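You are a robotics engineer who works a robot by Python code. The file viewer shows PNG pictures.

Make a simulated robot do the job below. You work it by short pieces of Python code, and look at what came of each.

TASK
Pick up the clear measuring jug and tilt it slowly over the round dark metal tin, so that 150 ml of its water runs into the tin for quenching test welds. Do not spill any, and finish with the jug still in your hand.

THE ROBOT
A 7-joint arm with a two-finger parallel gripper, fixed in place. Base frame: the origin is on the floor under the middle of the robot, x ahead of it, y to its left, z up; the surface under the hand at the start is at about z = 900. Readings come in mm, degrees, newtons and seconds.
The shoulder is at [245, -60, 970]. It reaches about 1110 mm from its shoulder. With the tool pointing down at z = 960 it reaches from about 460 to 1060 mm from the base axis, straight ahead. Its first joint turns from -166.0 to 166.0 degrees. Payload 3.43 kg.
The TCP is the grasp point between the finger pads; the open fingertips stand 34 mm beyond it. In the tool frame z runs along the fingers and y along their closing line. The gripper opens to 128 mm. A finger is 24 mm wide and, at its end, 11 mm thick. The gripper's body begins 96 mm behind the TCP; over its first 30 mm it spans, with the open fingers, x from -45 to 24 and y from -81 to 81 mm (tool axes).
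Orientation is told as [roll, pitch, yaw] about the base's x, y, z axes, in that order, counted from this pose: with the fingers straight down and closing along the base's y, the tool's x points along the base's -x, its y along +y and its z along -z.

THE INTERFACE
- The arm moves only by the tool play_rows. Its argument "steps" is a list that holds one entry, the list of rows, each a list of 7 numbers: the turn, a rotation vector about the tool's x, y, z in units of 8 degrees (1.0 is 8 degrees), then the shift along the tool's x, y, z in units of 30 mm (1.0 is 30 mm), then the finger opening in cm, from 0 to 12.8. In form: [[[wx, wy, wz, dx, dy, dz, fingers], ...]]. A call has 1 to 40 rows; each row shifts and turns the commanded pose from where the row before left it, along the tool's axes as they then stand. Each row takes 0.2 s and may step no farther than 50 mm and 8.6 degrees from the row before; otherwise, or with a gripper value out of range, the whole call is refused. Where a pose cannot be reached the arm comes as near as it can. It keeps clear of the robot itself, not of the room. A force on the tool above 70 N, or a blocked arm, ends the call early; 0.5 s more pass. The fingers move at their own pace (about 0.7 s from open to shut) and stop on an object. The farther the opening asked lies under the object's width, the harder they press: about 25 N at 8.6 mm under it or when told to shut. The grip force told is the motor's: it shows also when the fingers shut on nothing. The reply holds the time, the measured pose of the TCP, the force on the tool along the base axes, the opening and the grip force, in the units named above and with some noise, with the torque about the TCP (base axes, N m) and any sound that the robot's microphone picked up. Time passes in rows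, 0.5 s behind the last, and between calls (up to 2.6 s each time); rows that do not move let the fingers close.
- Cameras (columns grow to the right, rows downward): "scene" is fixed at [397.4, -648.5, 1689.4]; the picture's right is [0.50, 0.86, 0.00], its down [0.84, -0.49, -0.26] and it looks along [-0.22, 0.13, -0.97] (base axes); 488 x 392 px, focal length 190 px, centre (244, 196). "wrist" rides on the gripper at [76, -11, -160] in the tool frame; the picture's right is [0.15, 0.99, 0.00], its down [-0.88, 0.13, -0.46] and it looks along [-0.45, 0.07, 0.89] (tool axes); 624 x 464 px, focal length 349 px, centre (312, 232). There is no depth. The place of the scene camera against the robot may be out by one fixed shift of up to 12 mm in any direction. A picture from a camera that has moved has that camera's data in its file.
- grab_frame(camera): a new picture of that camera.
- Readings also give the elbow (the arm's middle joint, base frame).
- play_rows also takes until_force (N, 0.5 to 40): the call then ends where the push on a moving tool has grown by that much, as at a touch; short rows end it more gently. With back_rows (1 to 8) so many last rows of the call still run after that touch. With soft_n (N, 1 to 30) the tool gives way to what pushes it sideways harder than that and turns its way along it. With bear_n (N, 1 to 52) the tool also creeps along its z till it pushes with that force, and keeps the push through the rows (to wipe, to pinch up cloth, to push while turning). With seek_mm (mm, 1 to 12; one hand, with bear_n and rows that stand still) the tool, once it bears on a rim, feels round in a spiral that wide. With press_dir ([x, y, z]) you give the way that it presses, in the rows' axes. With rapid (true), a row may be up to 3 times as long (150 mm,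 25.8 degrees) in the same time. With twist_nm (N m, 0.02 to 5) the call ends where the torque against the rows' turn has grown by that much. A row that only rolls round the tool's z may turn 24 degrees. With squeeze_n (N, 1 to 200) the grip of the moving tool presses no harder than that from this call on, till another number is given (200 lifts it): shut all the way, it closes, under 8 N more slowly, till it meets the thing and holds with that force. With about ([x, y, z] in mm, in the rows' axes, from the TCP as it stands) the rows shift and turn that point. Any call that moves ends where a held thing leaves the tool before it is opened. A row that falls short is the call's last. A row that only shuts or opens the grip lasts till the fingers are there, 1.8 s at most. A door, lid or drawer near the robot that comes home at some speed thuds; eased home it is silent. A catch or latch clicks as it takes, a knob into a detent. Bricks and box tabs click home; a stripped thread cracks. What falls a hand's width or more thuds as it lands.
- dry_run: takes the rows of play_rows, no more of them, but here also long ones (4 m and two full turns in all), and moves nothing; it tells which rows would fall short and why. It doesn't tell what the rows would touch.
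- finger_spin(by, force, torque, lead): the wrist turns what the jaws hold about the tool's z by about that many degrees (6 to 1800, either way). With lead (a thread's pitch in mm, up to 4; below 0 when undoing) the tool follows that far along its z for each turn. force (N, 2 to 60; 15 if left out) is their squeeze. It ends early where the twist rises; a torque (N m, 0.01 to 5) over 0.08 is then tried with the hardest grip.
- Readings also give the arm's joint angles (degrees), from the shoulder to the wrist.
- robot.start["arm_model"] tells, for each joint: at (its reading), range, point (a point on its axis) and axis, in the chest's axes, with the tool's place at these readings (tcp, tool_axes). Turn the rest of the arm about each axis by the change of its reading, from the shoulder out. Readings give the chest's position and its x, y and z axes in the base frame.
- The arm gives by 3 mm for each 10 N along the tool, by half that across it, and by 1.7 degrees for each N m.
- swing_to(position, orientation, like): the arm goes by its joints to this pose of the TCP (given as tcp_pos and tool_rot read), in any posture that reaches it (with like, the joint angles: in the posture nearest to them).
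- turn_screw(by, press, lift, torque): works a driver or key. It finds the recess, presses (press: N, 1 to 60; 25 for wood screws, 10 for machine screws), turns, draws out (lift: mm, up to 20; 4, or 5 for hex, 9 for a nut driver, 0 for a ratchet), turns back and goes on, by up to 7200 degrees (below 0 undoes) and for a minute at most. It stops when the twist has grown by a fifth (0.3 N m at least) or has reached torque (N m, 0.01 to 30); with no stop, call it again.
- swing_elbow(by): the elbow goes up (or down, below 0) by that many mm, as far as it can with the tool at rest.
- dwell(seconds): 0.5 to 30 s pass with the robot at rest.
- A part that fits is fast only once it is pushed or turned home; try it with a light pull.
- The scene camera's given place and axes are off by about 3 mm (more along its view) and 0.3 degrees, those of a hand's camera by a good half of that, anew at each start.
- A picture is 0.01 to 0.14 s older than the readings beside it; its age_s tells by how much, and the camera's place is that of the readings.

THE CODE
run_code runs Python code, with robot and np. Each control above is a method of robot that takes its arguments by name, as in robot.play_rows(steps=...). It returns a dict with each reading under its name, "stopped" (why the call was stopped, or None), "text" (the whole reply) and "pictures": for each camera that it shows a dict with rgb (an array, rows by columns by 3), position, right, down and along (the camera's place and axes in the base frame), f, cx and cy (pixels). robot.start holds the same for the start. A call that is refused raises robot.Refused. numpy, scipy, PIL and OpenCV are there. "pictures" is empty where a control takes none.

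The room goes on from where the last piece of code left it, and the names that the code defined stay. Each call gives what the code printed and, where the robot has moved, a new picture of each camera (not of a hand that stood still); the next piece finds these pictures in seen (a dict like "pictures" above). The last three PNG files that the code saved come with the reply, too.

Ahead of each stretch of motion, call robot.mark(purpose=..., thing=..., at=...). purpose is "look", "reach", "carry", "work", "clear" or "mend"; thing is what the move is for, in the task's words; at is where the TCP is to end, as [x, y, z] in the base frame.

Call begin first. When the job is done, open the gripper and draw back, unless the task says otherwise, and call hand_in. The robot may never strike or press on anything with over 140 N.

Request:
begin()

```text
The code runs in /workdir/runs/start0.
time: 0.0
tcp_pos: [249.3, -465.5, 1317.4]
tool_rot: [-0.1, 0.2, 0.0]
ft_force: [0.0, 0.9, 0.0]
moment: [-0.01, 0.01, 0.0]
grip_width: 128.1
grip_force: 0.1
joint angles: [75.8, -2.0, -15.6, 76.9, 0.7, 105.0, -92.1]
elbow: [241.3, -88.2, 1426.1]
chest position: [258.0, 0.6, 965.6]
chest axes: [[0.9999, 0.0003, -0.0136], [-0.0003, 1.0, 0.0], [0.0136, 0.0, 0.9999]]
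at 0 s; pictures: scene, wrist
```

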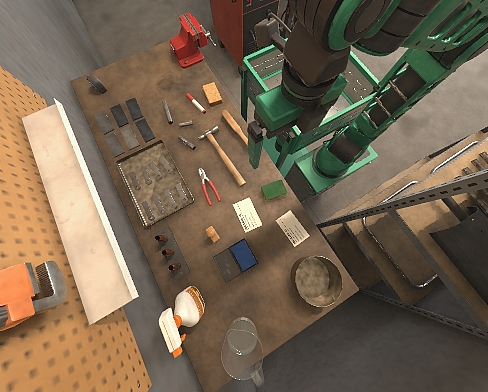

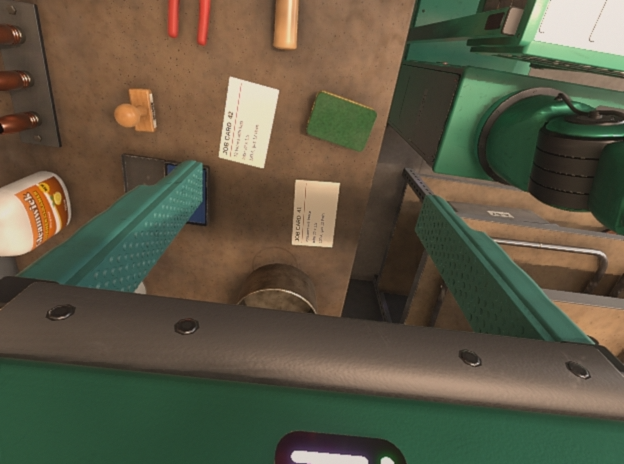

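```python
from PIL import Image
import cv2
s=robot.start
for k,v in s.items():
    if k not in('pictures',): print(k,v)
for c,p in s['pictures'].items():
    print(c,{k:v for k,v in p.items() if k!='rgb'})
def crop(p,x0,y0,x1,y1,k,name):
    im=Image.fromarray(p['rgb']).crop((x0,y0,x1,y1)).resize(((x1-x0)*k,(y1-y0)*k),Image.BICUBIC); im.save(name)
sc=s['pictures']['scene']
crop(sc,200,240,360,392,6,'a.png')
crop(sc,0,0,488,392,3,'b.png')
print([m for m in dir(robot) if not m.startswith('_')])
```

```text
stopped None
text time: 0.0
tcp_pos: [249.3, -465.5, 1317.4]
tool_rot: [-0.1, 0.2, 0.0]
ft_force: [0.0, 0.9, 0.0]
moment: [-0.01, 0.01, 0.0]
grip_width: 128.1
grip_force: 0.1
joint angles: [75.8, -2.0, -15.6, 76.9, 0.7, 105.0, -92.1]
elbow: [241.3, -88.2, 1426.1]
chest position: [258.0, 0.6, 965.6]
chest axes: [[0.9999, 0.0003, -0.0136], [-0.0003, 1.0, 0.0], [0.0136, 0.0, 0.9999]]
time 0.0
tcp_pos [249.3, -465.5, 1317.4]
tool_rot [-0.1, 0.2, 0.0]
ft_force [0.0, 0.9, 0.0]
moment [-0.01, 0.01, 0.0]
grip_width 128.1
grip_force 0.1
joint angles [75.8, -2.0, -15.6, 76.9, 0.7, 105.0, -92.1]
elbow [241.3, -88.2, 1426.1]
chest position [258.0, 0.6, 965.6]
chest axes [[0.9999, 0.0003, -0.0136], [-0.0003, 1.0, 0.0], [0.0136, 0.0, 0.9999]]
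arm_model {'at': [75.78, -2.02, -15.62, 76.87, 0.7, 104.95, -92.09], 'range': [[-164.0, 164.0], [-84.0, 118.0], [-147.0, 147.0], [2.0, 147.0], [-84.0, 84.0], [-115.0, 115.0], [-172.0, 172.0]], 'point': [[-11.2, -60.0, -146.5], [-13.2, -60.0, 3.5], [-16.3, -55.3, 140.1], [-24.4, -85.8, 460.3], [-34.4, -381.9, 582.8], [-38.0, -465.1, 605.2], [-36.2, -465.3, 535.2]], 'axis': [[0.0136, 0.0, -0.9999], [0.9693, 0.2456, 0.0132], [-0.0223, 0.0341, 0.9992], [0.9994, -0.0243, 0.0231], [0.016, -0.2602, -0.9654], [0.999, -0.036, 0.0263], [0.0262, -0.0025, -0.9997]], 'slides': [False, False, False, False, False, False, False], 'tcp': [-31.5, -465.7, 354.3], 'tool_axes': [[-0.9997, -0.0004, -0.0262], [-0.0003, 1.0, -0.0025], [0.0262, -0.0025, -0.9997]]}
scene {'position': array([ 397.4, -648.5, 1689.4]), 'right': array([0.5034, 0.8641, 0.    ]), 'down': array([ 0.8353, -0.4866, -0.2558]), 'along': array([-0.221 ,  0.1288, -0.9667]), 'f': 190.1, 'cx': 244.0, 'cy': 196.0, 'age_s': 0.043}
wrist {'position': array([ 173.5, -475.5, 1477. ]), 'right': array([-0.1472,  0.9891, -0.005 ]), 'down': array([0.8812, 0.1334, 0.4535]), 'along': array([ 0.4492,  0.0623, -0.8913]), 'f': 349.4, 'cx': 312.0, 'cy': 232.0, 'age_s': 0.024}
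['Refused', 'start']
at 0 s; pictures: a.png, b.png
```

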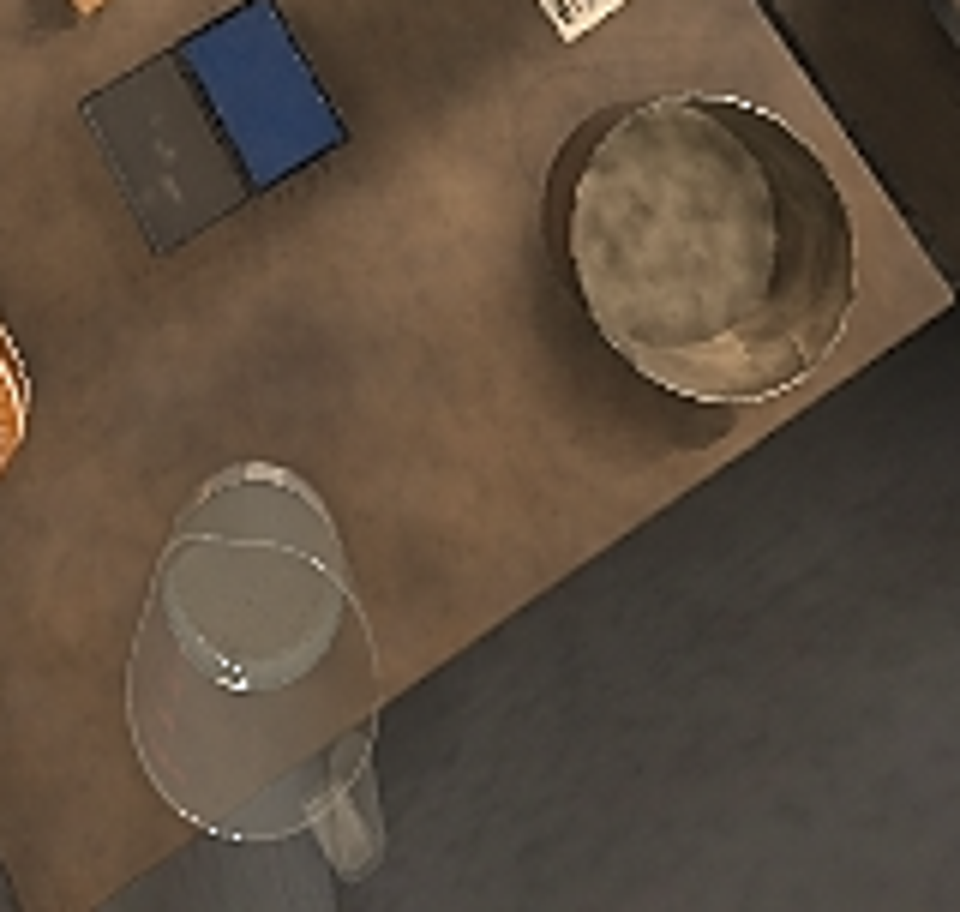

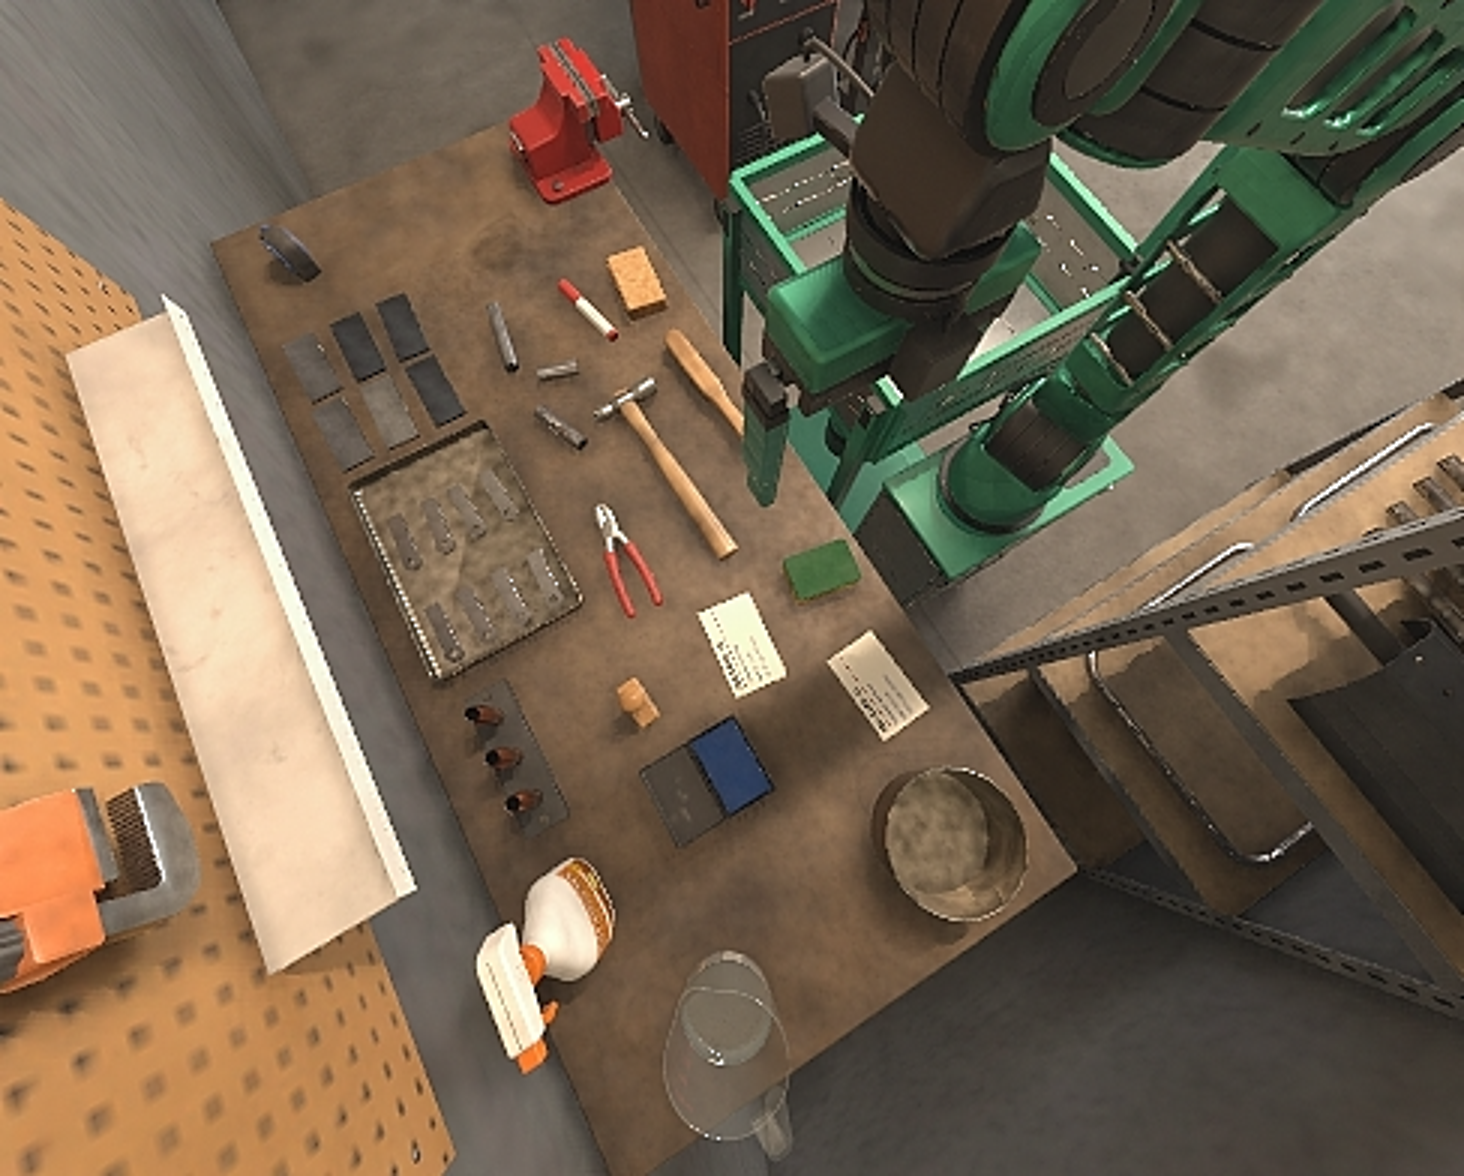

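```python
def ray(p,u,v):
    d=np.array(p['along'])+np.array(p['right'])*(u-p['cx'])/p['f']+np.array(p['down'])*(v-p['cy'])/p['f']
    return np.array(p['position'],float),d/np.linalg.norm(d)
def onz(p,u,v,z):
    o,d=ray(p,u,v); return o+d*(z-o[2])/d[2]
def proj(p,P):
    P=np.asarray(P,float)-np.array(p['position']); a=P@np.array(p['along'])
    return np.stack([p['cx']+p['f']*(P@np.array(p['right']))/a,p['cy']+p['f']*(P@np.array(p['down']))/a],-1)
def tri(obs):
    A=np.zeros((3,3));b=np.zeros(3)
    for p,u,v in obs:
        o,d=ray(p,u,v);M=np.eye(3)-np.outer(d,d);A+=M;b+=M@o
    X=np.linalg.solve(A,b)
    return X,[np.round(proj(p,X)-[u,v],1) for p,u,v in obs]
r=robot.grab_frame(camera='scene'); print(r.keys(), r['text'])
fr=[robot.grab_frame(camera='scene')['pictures']['scene']['rgb'].astype(float) for i in range(6)]
sc=dict(sc); sc['rgb']=np.clip(np.mean(fr,0),0,255).astype(np.uint8)
wr=s['pictures']['wrist']
def ortho(p,z,x0,x1,y0,y1,name,k=1):
    xs=np.arange(x0,x1,1/k);ys=np.arange(y1,y0,-1/k)
    X,Y=np.meshgrid(xs,ys);uv=proj(p,np.stack([X,Y,np.full_like(X,z)],-1)).astype(np.float32)-0.5
    im=cv2.remap(p['rgb'],uv[...,0],uv[...,1],cv2.INTER_CUBIC)
    for x in range(int(np.ceil(x0/100))*100,x1,100):
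        cv2.line(im,(int((x-x0)*k),0),(int((x-x0)*k),im.shape[0]),(0,255,255),1);cv2.putText(im,str(x),(int((x-x0)*k)+2,12),0,0.4,(255,255,0))
    for y in range(int(np.ceil(y0/100))*100,y1,100):
        cv2.line(im,(0,int((y1-y)*k)),(im.shape[1],int((y1-y)*k)),(0,255,255),1);cv2.putText(im,str(y),(2,int((y1-y)*k)-2),0,0.4,(255,255,0))
    Image.fromarray(im).save(name)
ortho(sc,900,-200,1100,-1300,0,'a.png')
crop(wr,200,60,420,330,4,'b.png')
crop(sc,210,170,330,290,8,'c.png')
```

```text
dict_keys(['stopped', 'text', 'taken', 'pictures']) taken
at 0 s; pictures: a.png, b.png, c.png
```

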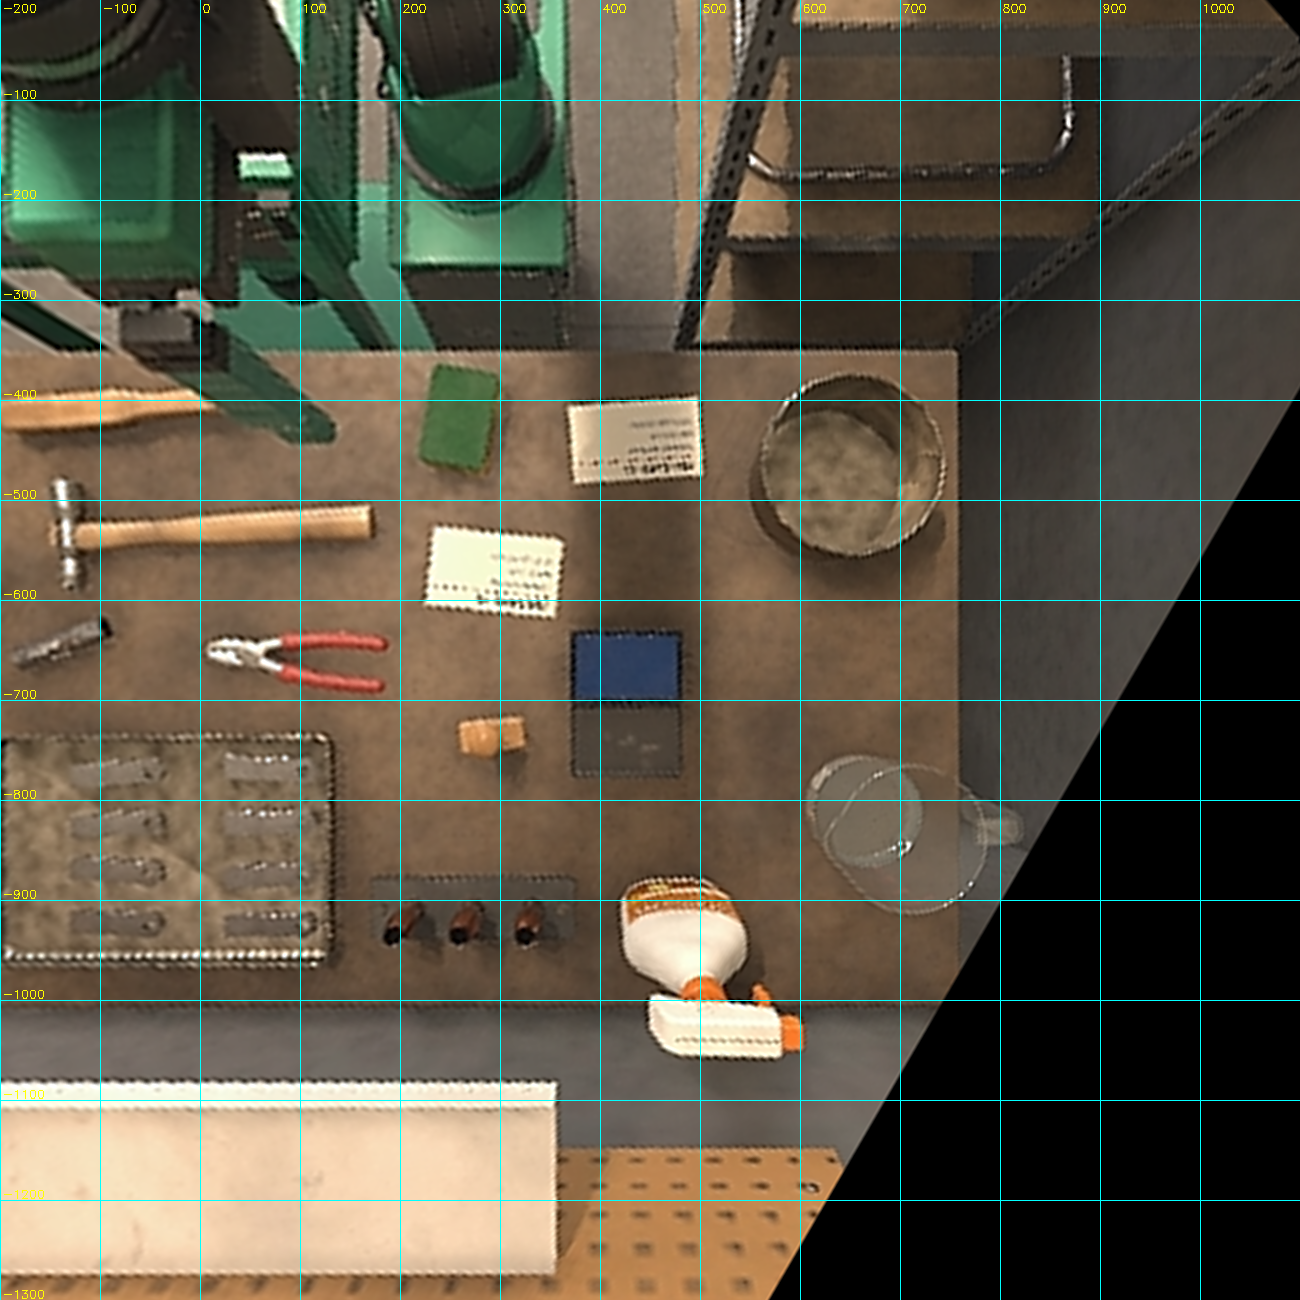

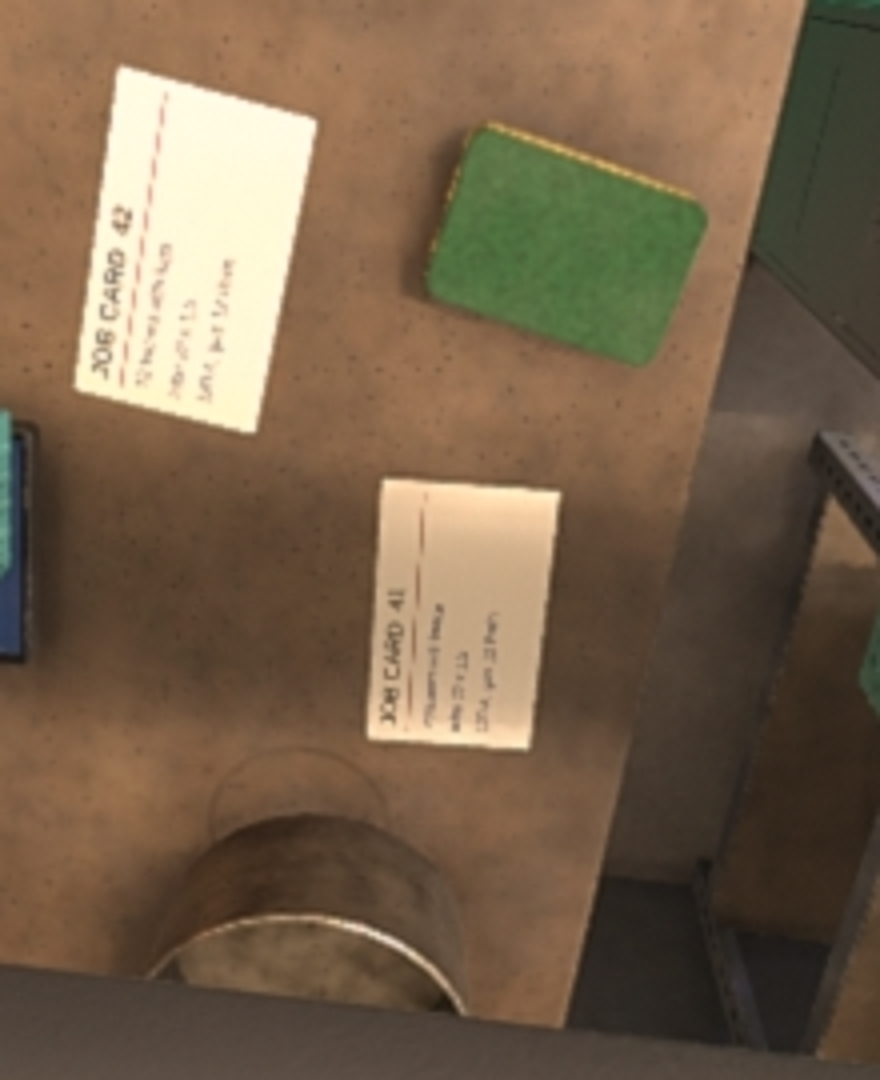

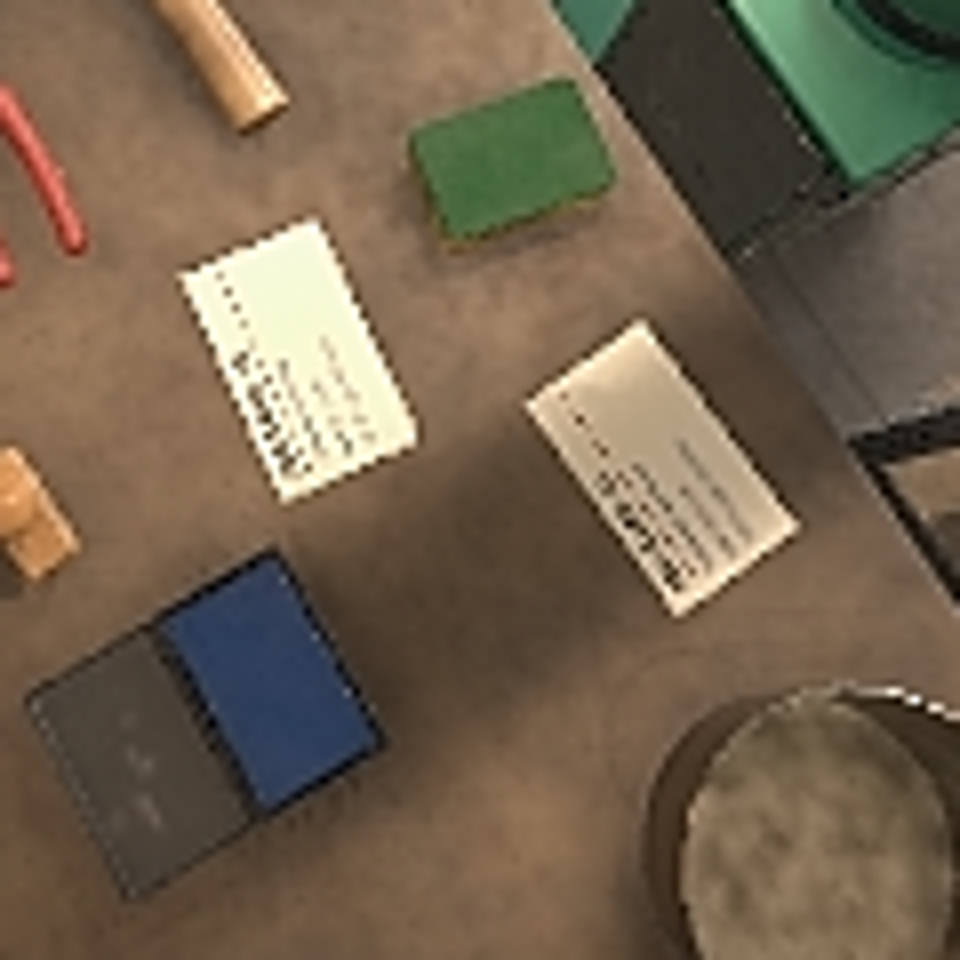

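```python
W=[(120,66),(317,119),(256,433),(74,389),(383,479),(561,491),(529,750),(366,739)]
S=[(180,274),(316,218),(420,438),(284,503),(525,403),(641,319),(800,526),(678,616)]
for (a,b),(c,d) in zip(W,S):
    w=(200+a/4,60+b/4);q=(210+c/8,170+d/8)
    X,e=tri([(wr,*w),(sc,*q)])
    print(X.round(1),e,onz(wr,*w,900).round(1),onz(sc,*q,900).round(1))
crop(sc,212,308,276,392,14,'a.png')
crop(sc,282,246,352,316,14,'b.png')
crop(wr,0,150,200,330,5,'c.png')
```

```text
[ 221.8 -601.4  885. ] [array([-1. , -1.1]), array([0.5, 0.1])] [ 221.9 -596.6  900. ] [ 223.7 -603.8  900. ]
[ 230.6 -522.7  883.8] [array([-0.3, -0.3]), array([0.2, 0. ])] [ 229.4 -521.   900. ] [ 233.6 -525.7  900. ]
[ 361.3 -536.   883.1] [array([-0.4, -0.4]), array([0.2, 0. ])] [ 356.5 -533.5  900. ] [ 361.5 -539.1  900. ]
[ 354.1 -615.2  881.8] [array([-0.3, -0.3]), array([0.2, 0. ])] [ 348.9 -610.5  900. ] [ 354.7 -616.5  900. ]
[ 373.5 -478.5  884.2] [array([-0.4, -0.3]), array([ 0.2, -0. ])] [ 368.6 -477.7  900. ] [ 373.6 -482.5  900. ]
[ 366.9 -400.   884.8] [array([-0.5, -0.4]), array([ 0.3, -0. ])] [ 362.5 -401.   900. ] [ 367.  -405.8  900. ]
[ 498.7 -390.7  886. ] [array([-0.1, -0.1]), array([ 0.1, -0. ])] [ 491.1 -392.4  900. ] [ 496.8 -395.4  900. ]
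[ 504.5 -470.   885.5] [array([-0.3, -0.3]), array([ 0.2, -0. ])] [ 496.8 -469.5  900. ] [ 502.2 -473.9  900. ]
at 0 s; pictures: a.png, b.png, c.png
```

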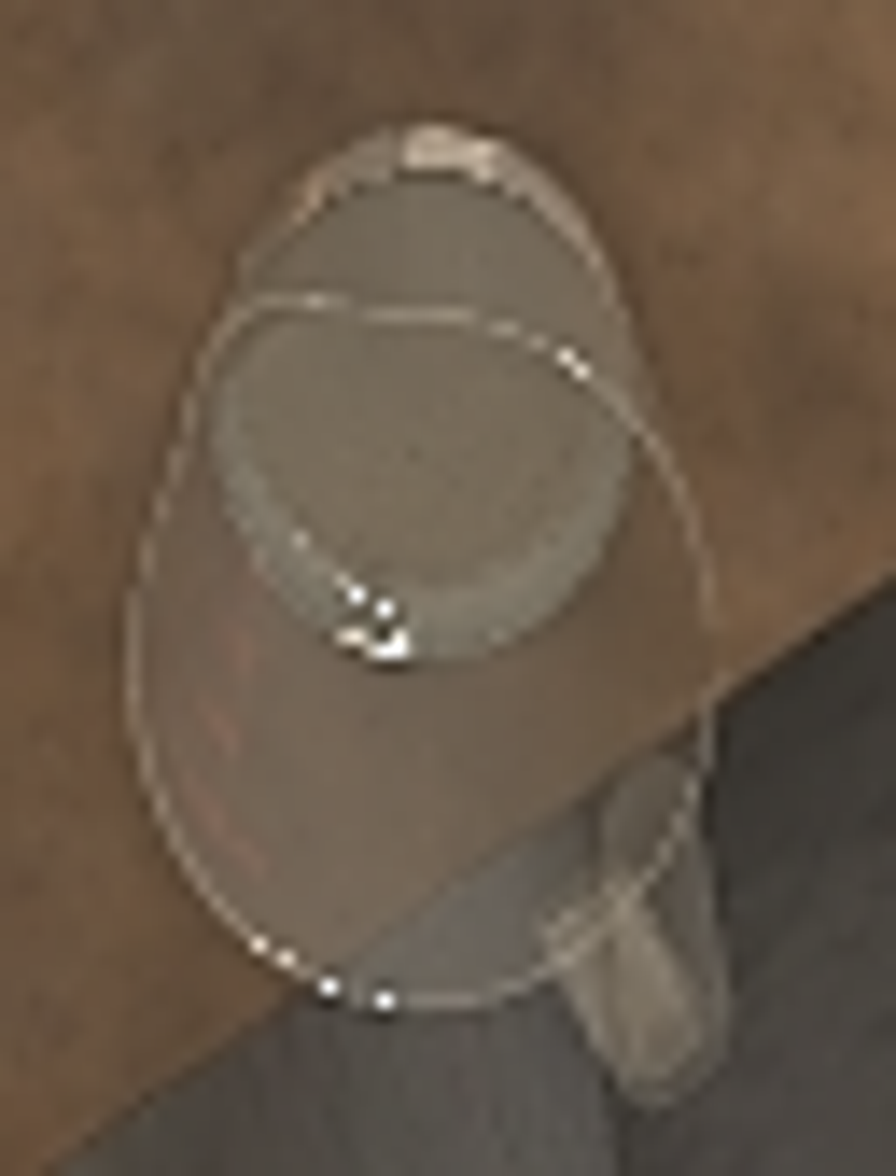

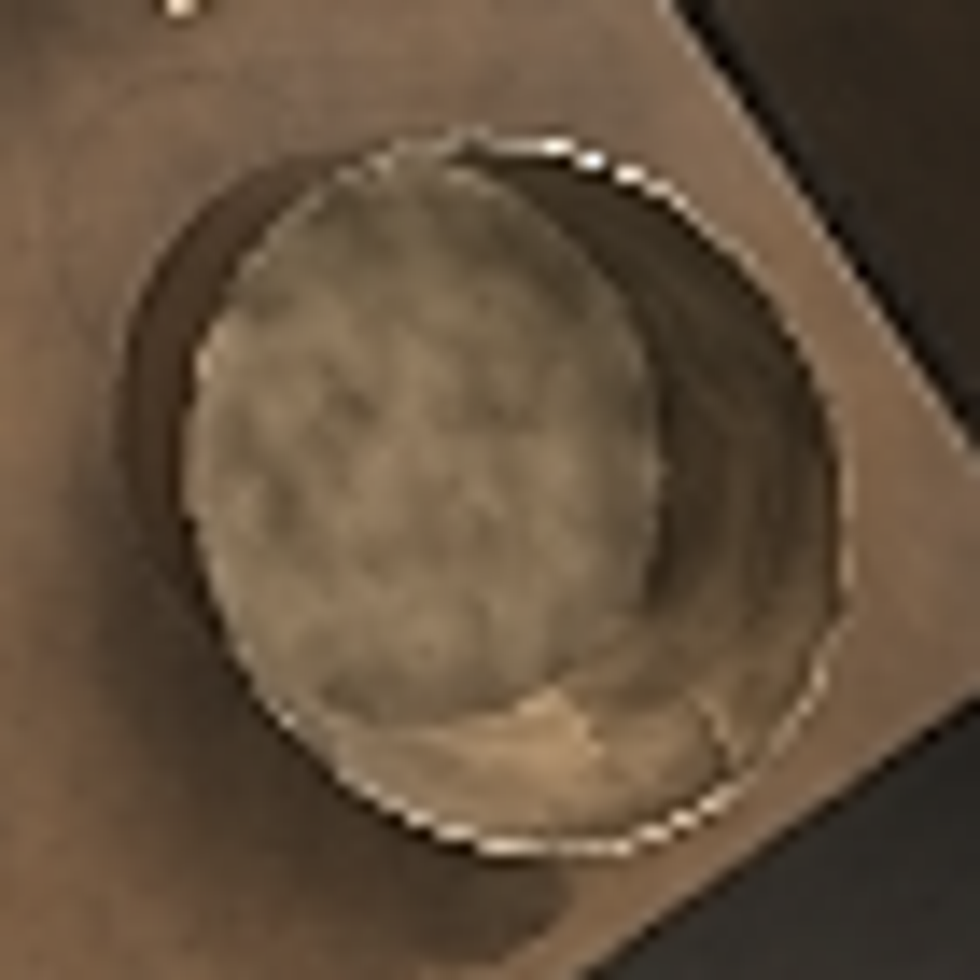

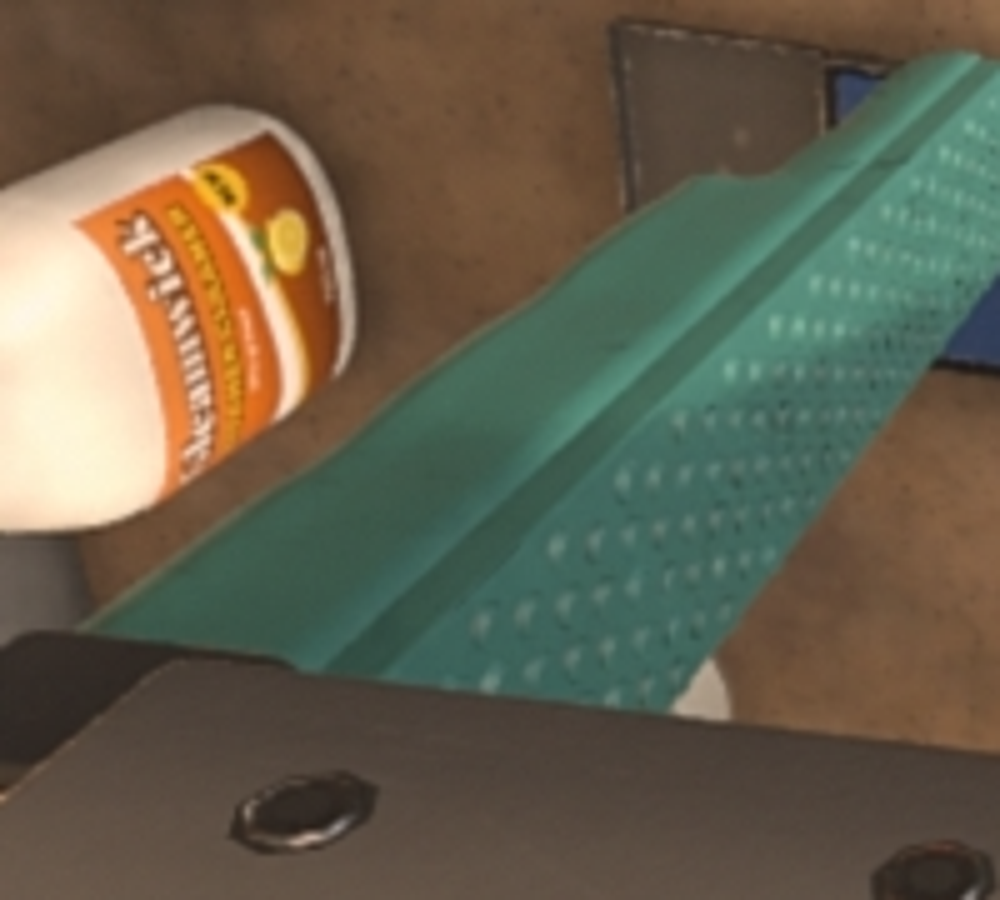

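```python
from scipy.optimize import least_squares
from scipy.spatial.transform import Rotation as Rot, Slerp
sc0=dict(sc)
def fixsc(p):
    p=dict(p); p['position']=np.array([397.4,-648.5,1689.4])+SCOFF; return p
def res(x):
    p=dict(sc0);p['position']=sc0['position']+x
    return np.concatenate([(onz(wr,200+a/4,60+b/4,900.5)-onz(p,210+c/8,170+d/8,900.5))[:2] for (a,b),(c,d) in zip(W,S)])
SCOFF=least_squares(res,[0,0,0]).x;print(SCOFF,res(SCOFF).round(1))
sc=fixsc(sc0)
def circ(P):
    P=np.array(P)[:,:2];f=least_squares(lambda x:np.linalg.norm(P-x[:2],axis=1)-x[2],[*P.mean(0),50]);return f.x.round(1),np.abs(f.fun).max().round(1)
J=lambda L:[(212+a/14,308+b/14) for a,b in L]
T=lambda L:[(282+a/14,246+b/14) for a,b in L]
jrim=J([(570,360),(650,440),(700,545),(712,660),(695,780),(640,885),(550,965),(460,1002),(385,1000),(328,985),(260,943),(190,860),(145,760),(132,650)])
jbase=J([(245,265),(300,190),(370,138),(440,124),(510,145),(570,205),(610,275)])
jwat=J([(215,430),(240,530),(300,610),(450,660),(540,625),(605,540),(635,430)])
trim=T([(555,147),(630,175),(740,260),(820,400),(848,540),(820,680),(720,800),(610,848),(500,846),(390,805),(285,715),(210,580),(188,460),(205,360),(280,230),(390,160)])
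tbase=T([(290,158),(200,215),(135,320),(115,430),(135,540),(520,200),(620,310),(660,460),(640,590),(540,690),(400,725)])
print('jbase',circ([onz(sc,*q,900) for q in jbase]))
for z in(1020,1035,1050):print('jrim',z,circ([onz(sc,*q,z) for q in jrim]),'spout',onz(sc,*J([(245,308)])[0],z).round(1),'handle',onz(sc,*J([(590,905)])[0],z-10).round(1),onz(sc,*J([(670,1090)])[0],z-15).round(1))
for z in(920,935,950):print('jwat',z,circ([onz(sc,*q,z) for q in jwat]))
print('tbase',circ([onz(sc,*q,901) for q in tbase]))
wtr=[(200+a/4,60+b/4) for a,b in [(150,975),(200,935),(280,917),(350,927),(420,962),(465,1012)]]
for z in(965,975,985):
    c=circ([onz(sc,*q,z) for q in trim]);print('trim',z,c,[round(np.linalg.norm(onz(wr,*q,z)[:2]-c[0][:2]),1) for q in wtr])
AM=s['arm_model'];CP=np.array(s['chest position']);CA=np.array(s['chest axes']).T
R0=np.diag([-1.,1,-1])
def rotm(rpy): return Rot.from_euler('xyz',rpy,degrees=True).as_matrix()@R0
def rpy(R): return Rot.from_matrix(R@R0.T).as_euler('xyz',degrees=True)
def fk(q,full=False):
    R=np.eye(3);t=np.zeros(3);pts=[]
    for i in range(7):
        p=np.array(AM['point'][i]);a=np.array(AM['axis'][i]);a/=np.linalg.norm(a)
        pts.append(CP+CA@(R@p+t))
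        Ri=Rot.from_rotvec(a*np.radians(q[i]-AM['at'][i])).as_matrix()
        t=R@(p-Ri@p)+t;R=R@Ri
    P=CP+CA@(R@np.array(AM['tcp'])+t);RR=CA@R@np.array(AM['tool_axes']).T
    return (P,RR,np.array(pts)) if full else (P,RR)
print(fk(s['joint angles'],True))
```

```text
[-5.20228063  6.7449768  -8.52992497] [ 1.4  1.  -0.9 -0.5 -0.4  0.1 -1.2 -0.3 -0.2 -0.   0.2  0.8  0.4 -0.9
  0.7 -0.3]
jbase (array([ 647.1, -796.4,   49.3]), np.float64(1.3))
jrim 1020 (array([ 655.4, -801.1,   61.3]), np.float64(0.5)) spout [ 582.  -803.1 1020. ] handle [ 716.4 -796.2 1010. ] [ 754.5 -799.4 1005. ]
jrim 1035 (array([ 649.4, -797.5,   59.9]), np.float64(0.5)) spout [ 577.7 -799.5 1035. ] handle [ 709.2 -792.7 1025. ] [ 746.5 -795.9 1020. ]
jrim 1050 (array([ 643.5, -793.9,   58.5]), np.float64(0.5)) spout [ 573.4 -795.8 1050. ] handle [ 701.9 -789.3 1040. ] [ 738.5 -792.4 1035. ]
jwat 920 (array([ 653. , -800. ,   51.8]), np.float64(0.6))
jwat 935 (array([ 647.9, -796.9,   50.8]), np.float64(0.6))
jwat 950 (array([ 642.8, -793.8,   49.8]), np.float64(0.6))
tbase (array([ 615.7, -482. ,   73.8]), np.float64(1.7))
trim 965 (array([ 623.9, -474.1,   81.5]), np.float64(1.4)) [np.float64(83.2), np.float64(77.7), np.float64(70.9), np.float64(66.8), np.float64(66.8), np.float64(72.0)]
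trim 975 (array([ 620.7, -476.4,   80.3]), np.float64(1.3)) [np.float64(81.4), np.float64(78.4), np.float64(74.2), np.float64(71.4), np.float64(71.3), np.float64(74.9)]
trim 985 (array([ 617.5, -478.8,   79.2]), np.float64(1.3)) [np.float64(79.9), np.float64(79.5), np.float64(77.6), np.float64(76.0), np.float64(75.9), np.float64(78.1)]
(array([ 231.5065436 , -464.95274559, 1319.95914458]), array([[-9.99956762e-01, -8.24359630e-04,  1.25483481e-02],
       [-8.68468336e-04,  1.00000258e+00, -7.61199977e-04],
       [-1.25486435e-02, -7.67035179e-04, -9.99959850e-01]]), array([[ 244.82672   ,  -59.40336   ,  819.26697   ],
       [ 244.86692   ,  -59.40397403,  969.27917   ],
       [ 243.63693135,  -54.75070317, 1105.9093585 ],
       [ 239.93286841,  -85.36053284, 1426.17761549],
       [ 231.70052059, -381.56876741, 1548.54774121],
       [ 228.43278112, -464.7891086 , 1570.92328163],
       [ 229.27689007, -464.86736776, 1500.9055152 ]]))
at 0 s; pictures: none, as the robot has not moved
```

```python
from PIL import ImageDraw
def over(p,box,k,lines,name):
    x0,y0,x1,y1=box
    im=Image.fromarray(p['rgb']).crop(box).resize(((x1-x0)*k,(y1-y0)*k),Image.BICUBIC);d=ImageDraw.Draw(im)
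    for L in lines:
        uv=(proj(p,np.atleast_2d(L))-[x0,y0])*k
        for u,v in uv: d.ellipse([u-1.5,v-1.5,u+1.5,v+1.5],fill=(255,0,255))
    im.save(name)
P=np.array(s['tcp_pos']);R=rotm(s['tool_rot'])
L=[P+np.array([[x,y,z] for z in np.linspace(-96,34,14)])@R.T for x in(-12,12) for y in(-64,64)]
L.append(P+np.array([[0,0,z] for z in np.linspace(-250,-100,7)])@R.T)
over(sc,(230,0,360,190),6,L,'a.png');over(wr,(0,0,624,464),2,L[:4],'b.png')
r=robot.dwell(seconds=2);print(r['text'])
```

```text
time: 2.0
tcp_pos: [250.1, -466.0, 1317.7]
tool_rot: [-0.2, 0.3, 0.0]
ft_force: [1.0, 0.0, 0.1]
mean force: [0.08, -0.08, -0.01]
moment: [0.02, -0.03, 0.01]
grip_width: 128.1
grip_force: 0.1
joint angles: [75.8, -2.1, -15.5, 76.9, 0.3, 104.9, -91.6]
elbow: [239.7, -87.6, 1424.2]
chest position: [258.0, 0.6, 965.6]
chest axes: [[0.9999, 0.0003, -0.0136], [-0.0003, 1.0, 0.0], [0.0136, 0.0, 0.9999]]
at 2 s; pictures: scene, wrist, a.png, b.png
```

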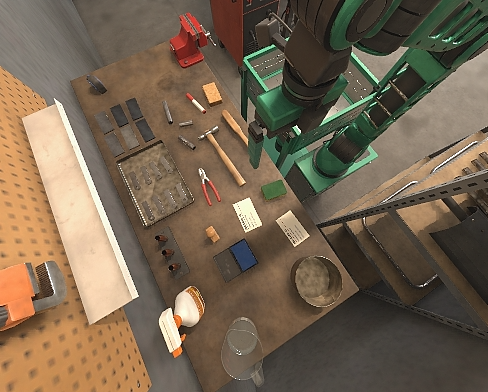

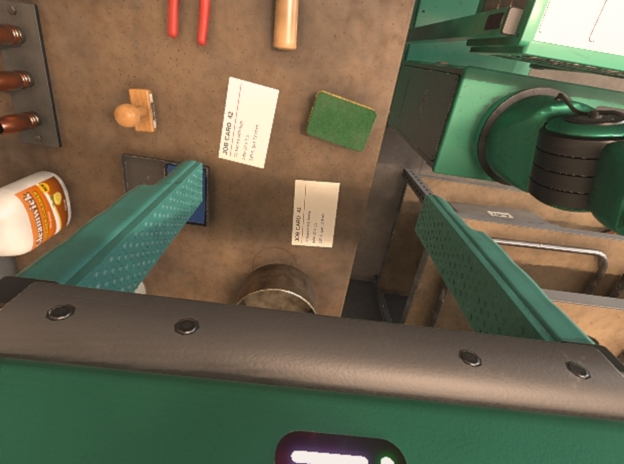

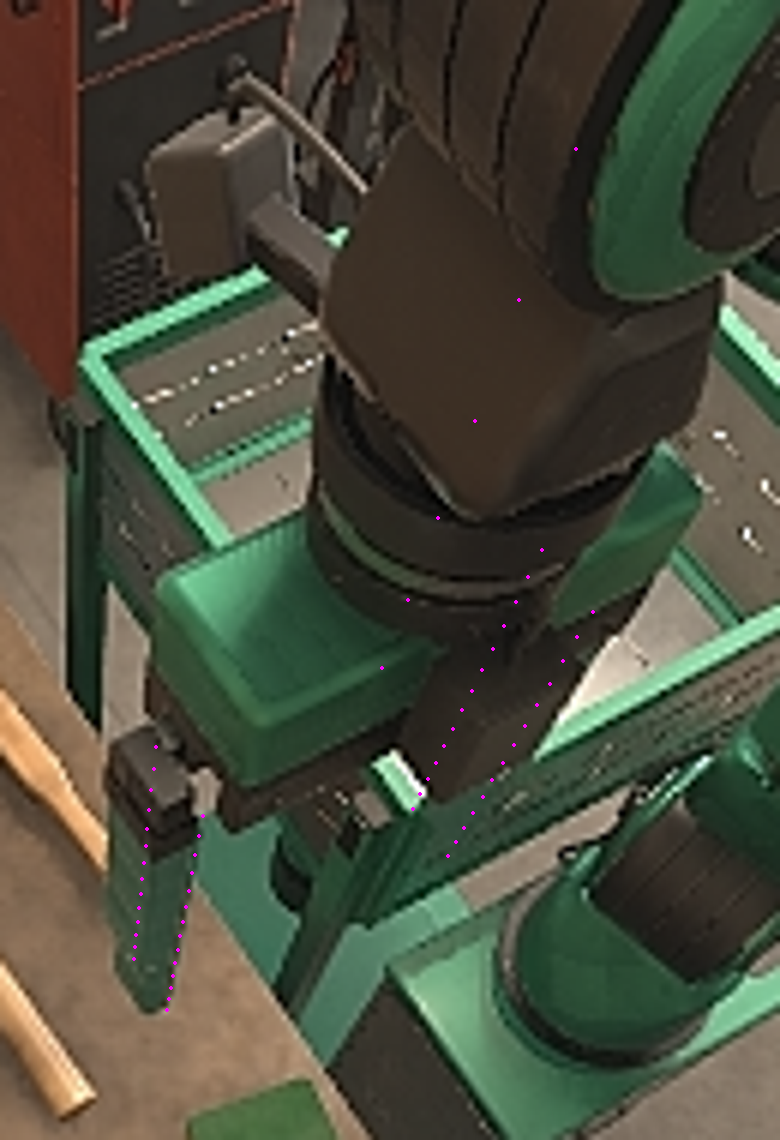

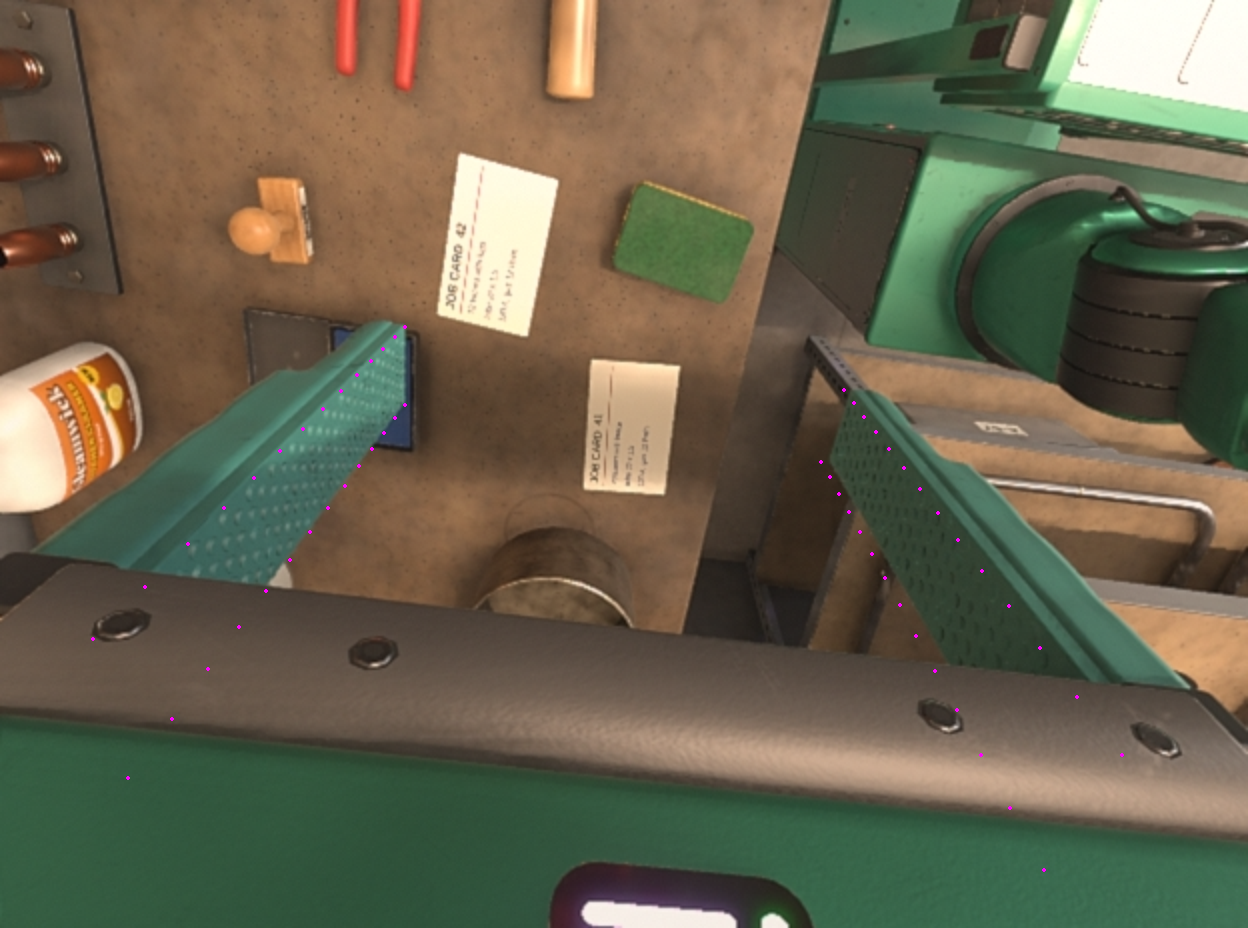

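```python
LIM=np.array(AM['range'])
q0=np.array(s['joint angles'])
def Rg(al,p):
    al,p=np.radians([al,p]);z=np.array([np.cos(p)*np.cos(al),np.cos(p)*np.sin(al),-np.sin(p)]);x=np.array([np.sin(p)*np.cos(al),np.sin(p)*np.sin(al),np.cos(p)])
    return np.stack([x,np.cross(z,x),z],1)
def ik(P,R,qs,w=0.02,q3=None):
    def f(q):
        p,r=fk(q);e=[p-P,Rot.from_matrix(r@R.T).as_rotvec()*300,w*(q-qs)]
        if q3 is not None:e.append([q[2]-q3])
        return np.concatenate(e)
    o=least_squares(f,np.clip(qs,LIM[:,0]+.1,LIM[:,1]-.1),bounds=(LIM[:,0],LIM[:,1]))
    return o.x,np.linalg.norm(o.fun[:6])
np.set_printoptions(suppress=True,precision=2,linewidth=160)
rng=np.random.default_rng(0)
def allik(P,R):
    for q3 in(-90,-60,-30,0,30,60,90):
        sol=[]
        for q5,q6,q7 in[(60,50,-120),(-60,50,-120),(60,-50,-120),(-60,-50,-120),(60,50,120),(-60,50,120),(60,-50,120),(-60,-50,120)]:
            q,e=ik(P,R,np.array([50+q3*.7,45,q3,85,q5,q6,q7]),0.001,q3)
            if e<1 and abs(q[2]-q3)<2 and not any(np.abs(q-x).max()<3 for x in sol):sol.append(q);print('  ',q.round(0),fk(q,True)[2][3].round(0))
RG=Rg(-88,27);PG=np.array([648,-797,972.])
print('pre');allik(PG-150*RG[:,2],RG)
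print('grasp');allik(PG,RG)
tax=np.array([np.cos(np.radians(-88)),np.sin(np.radians(-88)),0])
print('over');allik(np.array([740,-480,1080.]),RG)
print('pour');allik(np.array([730,-480,1085.]),Rot.from_rotvec(tax*np.radians(78)).as_matrix()@RG)
```

```text
pre
   [  -9.   56.  -90.  107.  -19.    3. -124.] [ 627.  -43. 1221.]
   [  -1.   36.  -60.  108.   12.    4. -137.] [ 529.  -90. 1327.]
   [  17.   27.  -30.  107.   30.    2. -145.] [ 465. -147. 1361.]
   [  38.   24.    0.  106.   43.   -1. -150.] [ 422. -198. 1368.]
   [  59.   27.   30.  105.   56.   -5. -155.] [ 384. -252. 1360.]
   [  77.   36.   60.  103.   72.  -13. -161.] [ 345. -328. 1326.]
grasp
   [  10.   71.  -90.   91.  -29.   -3. -112.] [ 663. -178. 1114.]
   [  16.   52.  -60.   92.   -2.    2. -131.] [ 594. -197. 1231.]
   [  30.   42.  -30.   91.   19.   -0. -145.] [ 521. -244. 1284.]
   [  48.   39.   -0.   90.   35.   -4. -156.] [ 458. -296. 1298.]
   [  66.   42.   30.   88.   50.  -11. -166.] [ 400. -353. 1284.]
   [ 86.  68.  89.  81.  84. -41. 171.] [ 317. -479. 1136.]
over
   [ -34.   51.  -90.  108.   -4.   23. -120.] [ 563.  108. 1253.]
   [ -26.   32.  -60.  108.   30.   20. -133.] [ 494.   23. 1344.]
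   [  -8.   24.  -30.  106.   48.   17. -139.] [ 463.  -50. 1371.]
   [  14.   22.    0.  105.   61.   13. -144.] [ 447. -109. 1377.]
   [  35.   24.   30.  104.   74.    8. -147.] [ 438. -170. 1369.]
   [ 146.  -51.   90.  108.   -4.   23. -120.] [ 563.  108. 1253.]
pour
   [-36.  52. -90. 130.   0. -31. -48.] [ 561.  118. 1249.]
   [-26.  28. -60. 130.  30. -32. -54.] [ 469.   10. 1362.]
   [ -5.  19. -30. 130.  45. -33. -56.] [ 430.  -64. 1388.]
   [ 19.  17.   0. 129.  54. -34. -58.] [ 409. -116. 1393.]
   [ 43.  19.  30. 129.  64. -35. -59.] [ 392. -170. 1389.]
   [ 64.  27.  60. 129.  78. -37. -61.] [ 375. -248. 1365.]
   [  86.   74.   90.  129.  -57. -114.  122.] [ 318. -494. 1093.]
at 2 s; pictures: none, as the robot has not moved
```

```python
CMD=[np.array([249.7,-465.7,1317.5]),rotm([-0.1,0.2,0])]
def rows_from(poses,grips,start=None):
    P,R=start or CMD;rows=[]
    for (p,r),g in zip(poses,np.broadcast_to(grips,len(poses))):
        rows.append([*(Rot.from_matrix(R.T@r).as_rotvec(degrees=True)/8),*(R.T@(p-P)/30),g/10]);P,R=p,r
    return [[float(x) for x in r] for r in rows]
sm=lambda u:3*u**2-2*u**3
def line(P1,R1,n,start=None):
    P,R=start or CMD;w=Rot.from_matrix(R1@R.T).as_rotvec()
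    return [(P+(P1-P)*sm(i/n),Rot.from_rotvec(w*sm(i/n)).as_matrix()@R) for i in range(1,n+1)]
def play(poses,grips,**kw):
    r=robot.play_rows(steps=[rows_from(poses,grips)],**kw)
    print(r['text'])
    if r['stopped'] is None: CMD[:]=[poses[-1][0].copy(),poses[-1][1].copy()]
    else: print('STOPPED',r['stopped']);CMD[:]=[np.array(r['tcp_pos']),rotm(r['tool_rot'])]
    print('err',np.array(r['tcp_pos'])-poses[-1][0],Rot.from_matrix(rotm(r['tool_rot'])@poses[-1][1].T).as_rotvec(degrees=True))
    return r
PP=PG-150*RG[:,2]
ps=line(PP,RG,22)
d=robot.dry_run(steps=[rows_from(ps,128)]);print(d['text'])
```

```text
every row is in reach
at 2 s; pictures: scene, wrist
```

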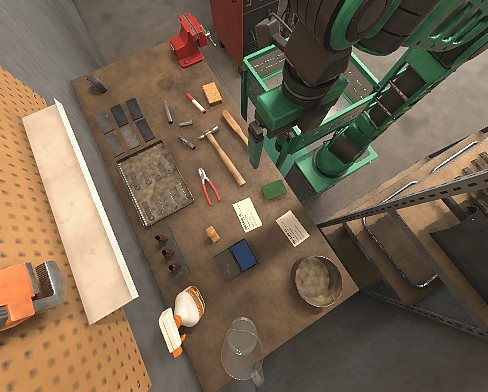

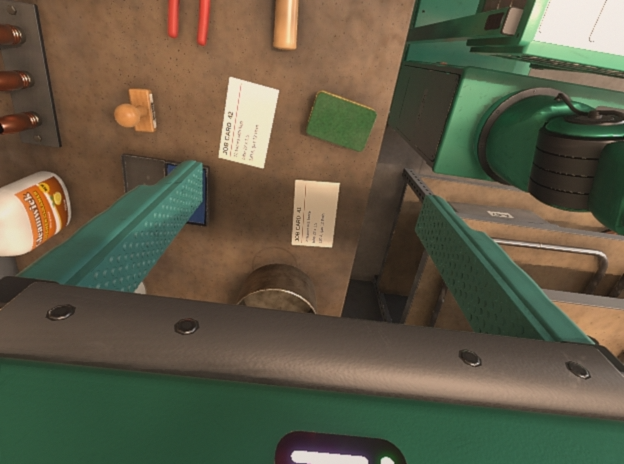

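```python
robot.mark(purpose='reach',thing='clear measuring jug',at=[float(x) for x in PG])
r=play(ps,128)
def avg(cam,n=5):
    L=[robot.grab_frame(camera=cam)['pictures'][cam] for i in range(n)]
    p=dict(L[0]);p['rgb']=np.clip(np.mean([l['rgb'] for l in L],0)+.5,0,255).astype(np.uint8)
    for k in('position','right','down','along'):p[k]=np.mean([l[k] for l in L],0)
    return fixsc(p) if cam=='scene' else p
w1=avg('wrist');s1=avg('scene')
print({k:v for k,v in w1.items() if k!='rgb'})
crop(w1,150,0,460,270,4,'a.png')
```

```text
time: 9.4
tcp_pos: [424.4, -553.7, 1193.9]
tool_rot: [-14.9, 26.5, 33.7]
ft_force: [0.0, 0.1, -0.6]
moment: [0.02, 0.0, -0.01]
grip_width: 128.1
grip_force: 0.1
joint angles: [-15.3, 27.6, -110.6, 97.5, -30.0, 60.2, -97.7]
elbow: [448.0, -42.7, 1378.8]
joints allow a turn about the tool's z of: [300.0, -90.0]
the forearm leant on something, up to 39 N
chest position: [258.2, 0.5, 965.6]
chest axes: [[0.9999, -0.0001, -0.0137], [0.0001, 1.0, 0.0], [0.0137, 0.0, 0.9999]]
stops so far: 1
stopped in row 12: the arm was blocked (forearm on something outside); the commanded pose is now the measured one
STOPPED stopped in row 12: the arm was blocked (forearm on something outside); the commanded pose is now the measured one
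err [-218.94  109.73  153.8 ] [ 28.11 -26.83 -45.46]
{'position': array([ 409.9, -527.8, 1367.2]), 'right': array([-0.73,  0.66, -0.16]), 'down': array([ 0.67,  0.74, -0.03]), 'along': array([ 0.1 , -0.13, -0.99]), 'f': 349.4, 'cx': 312.0, 'cy': 232.0, 'age_s': 0.034}
at 9 s; pictures: scene, wrist, a.png
```

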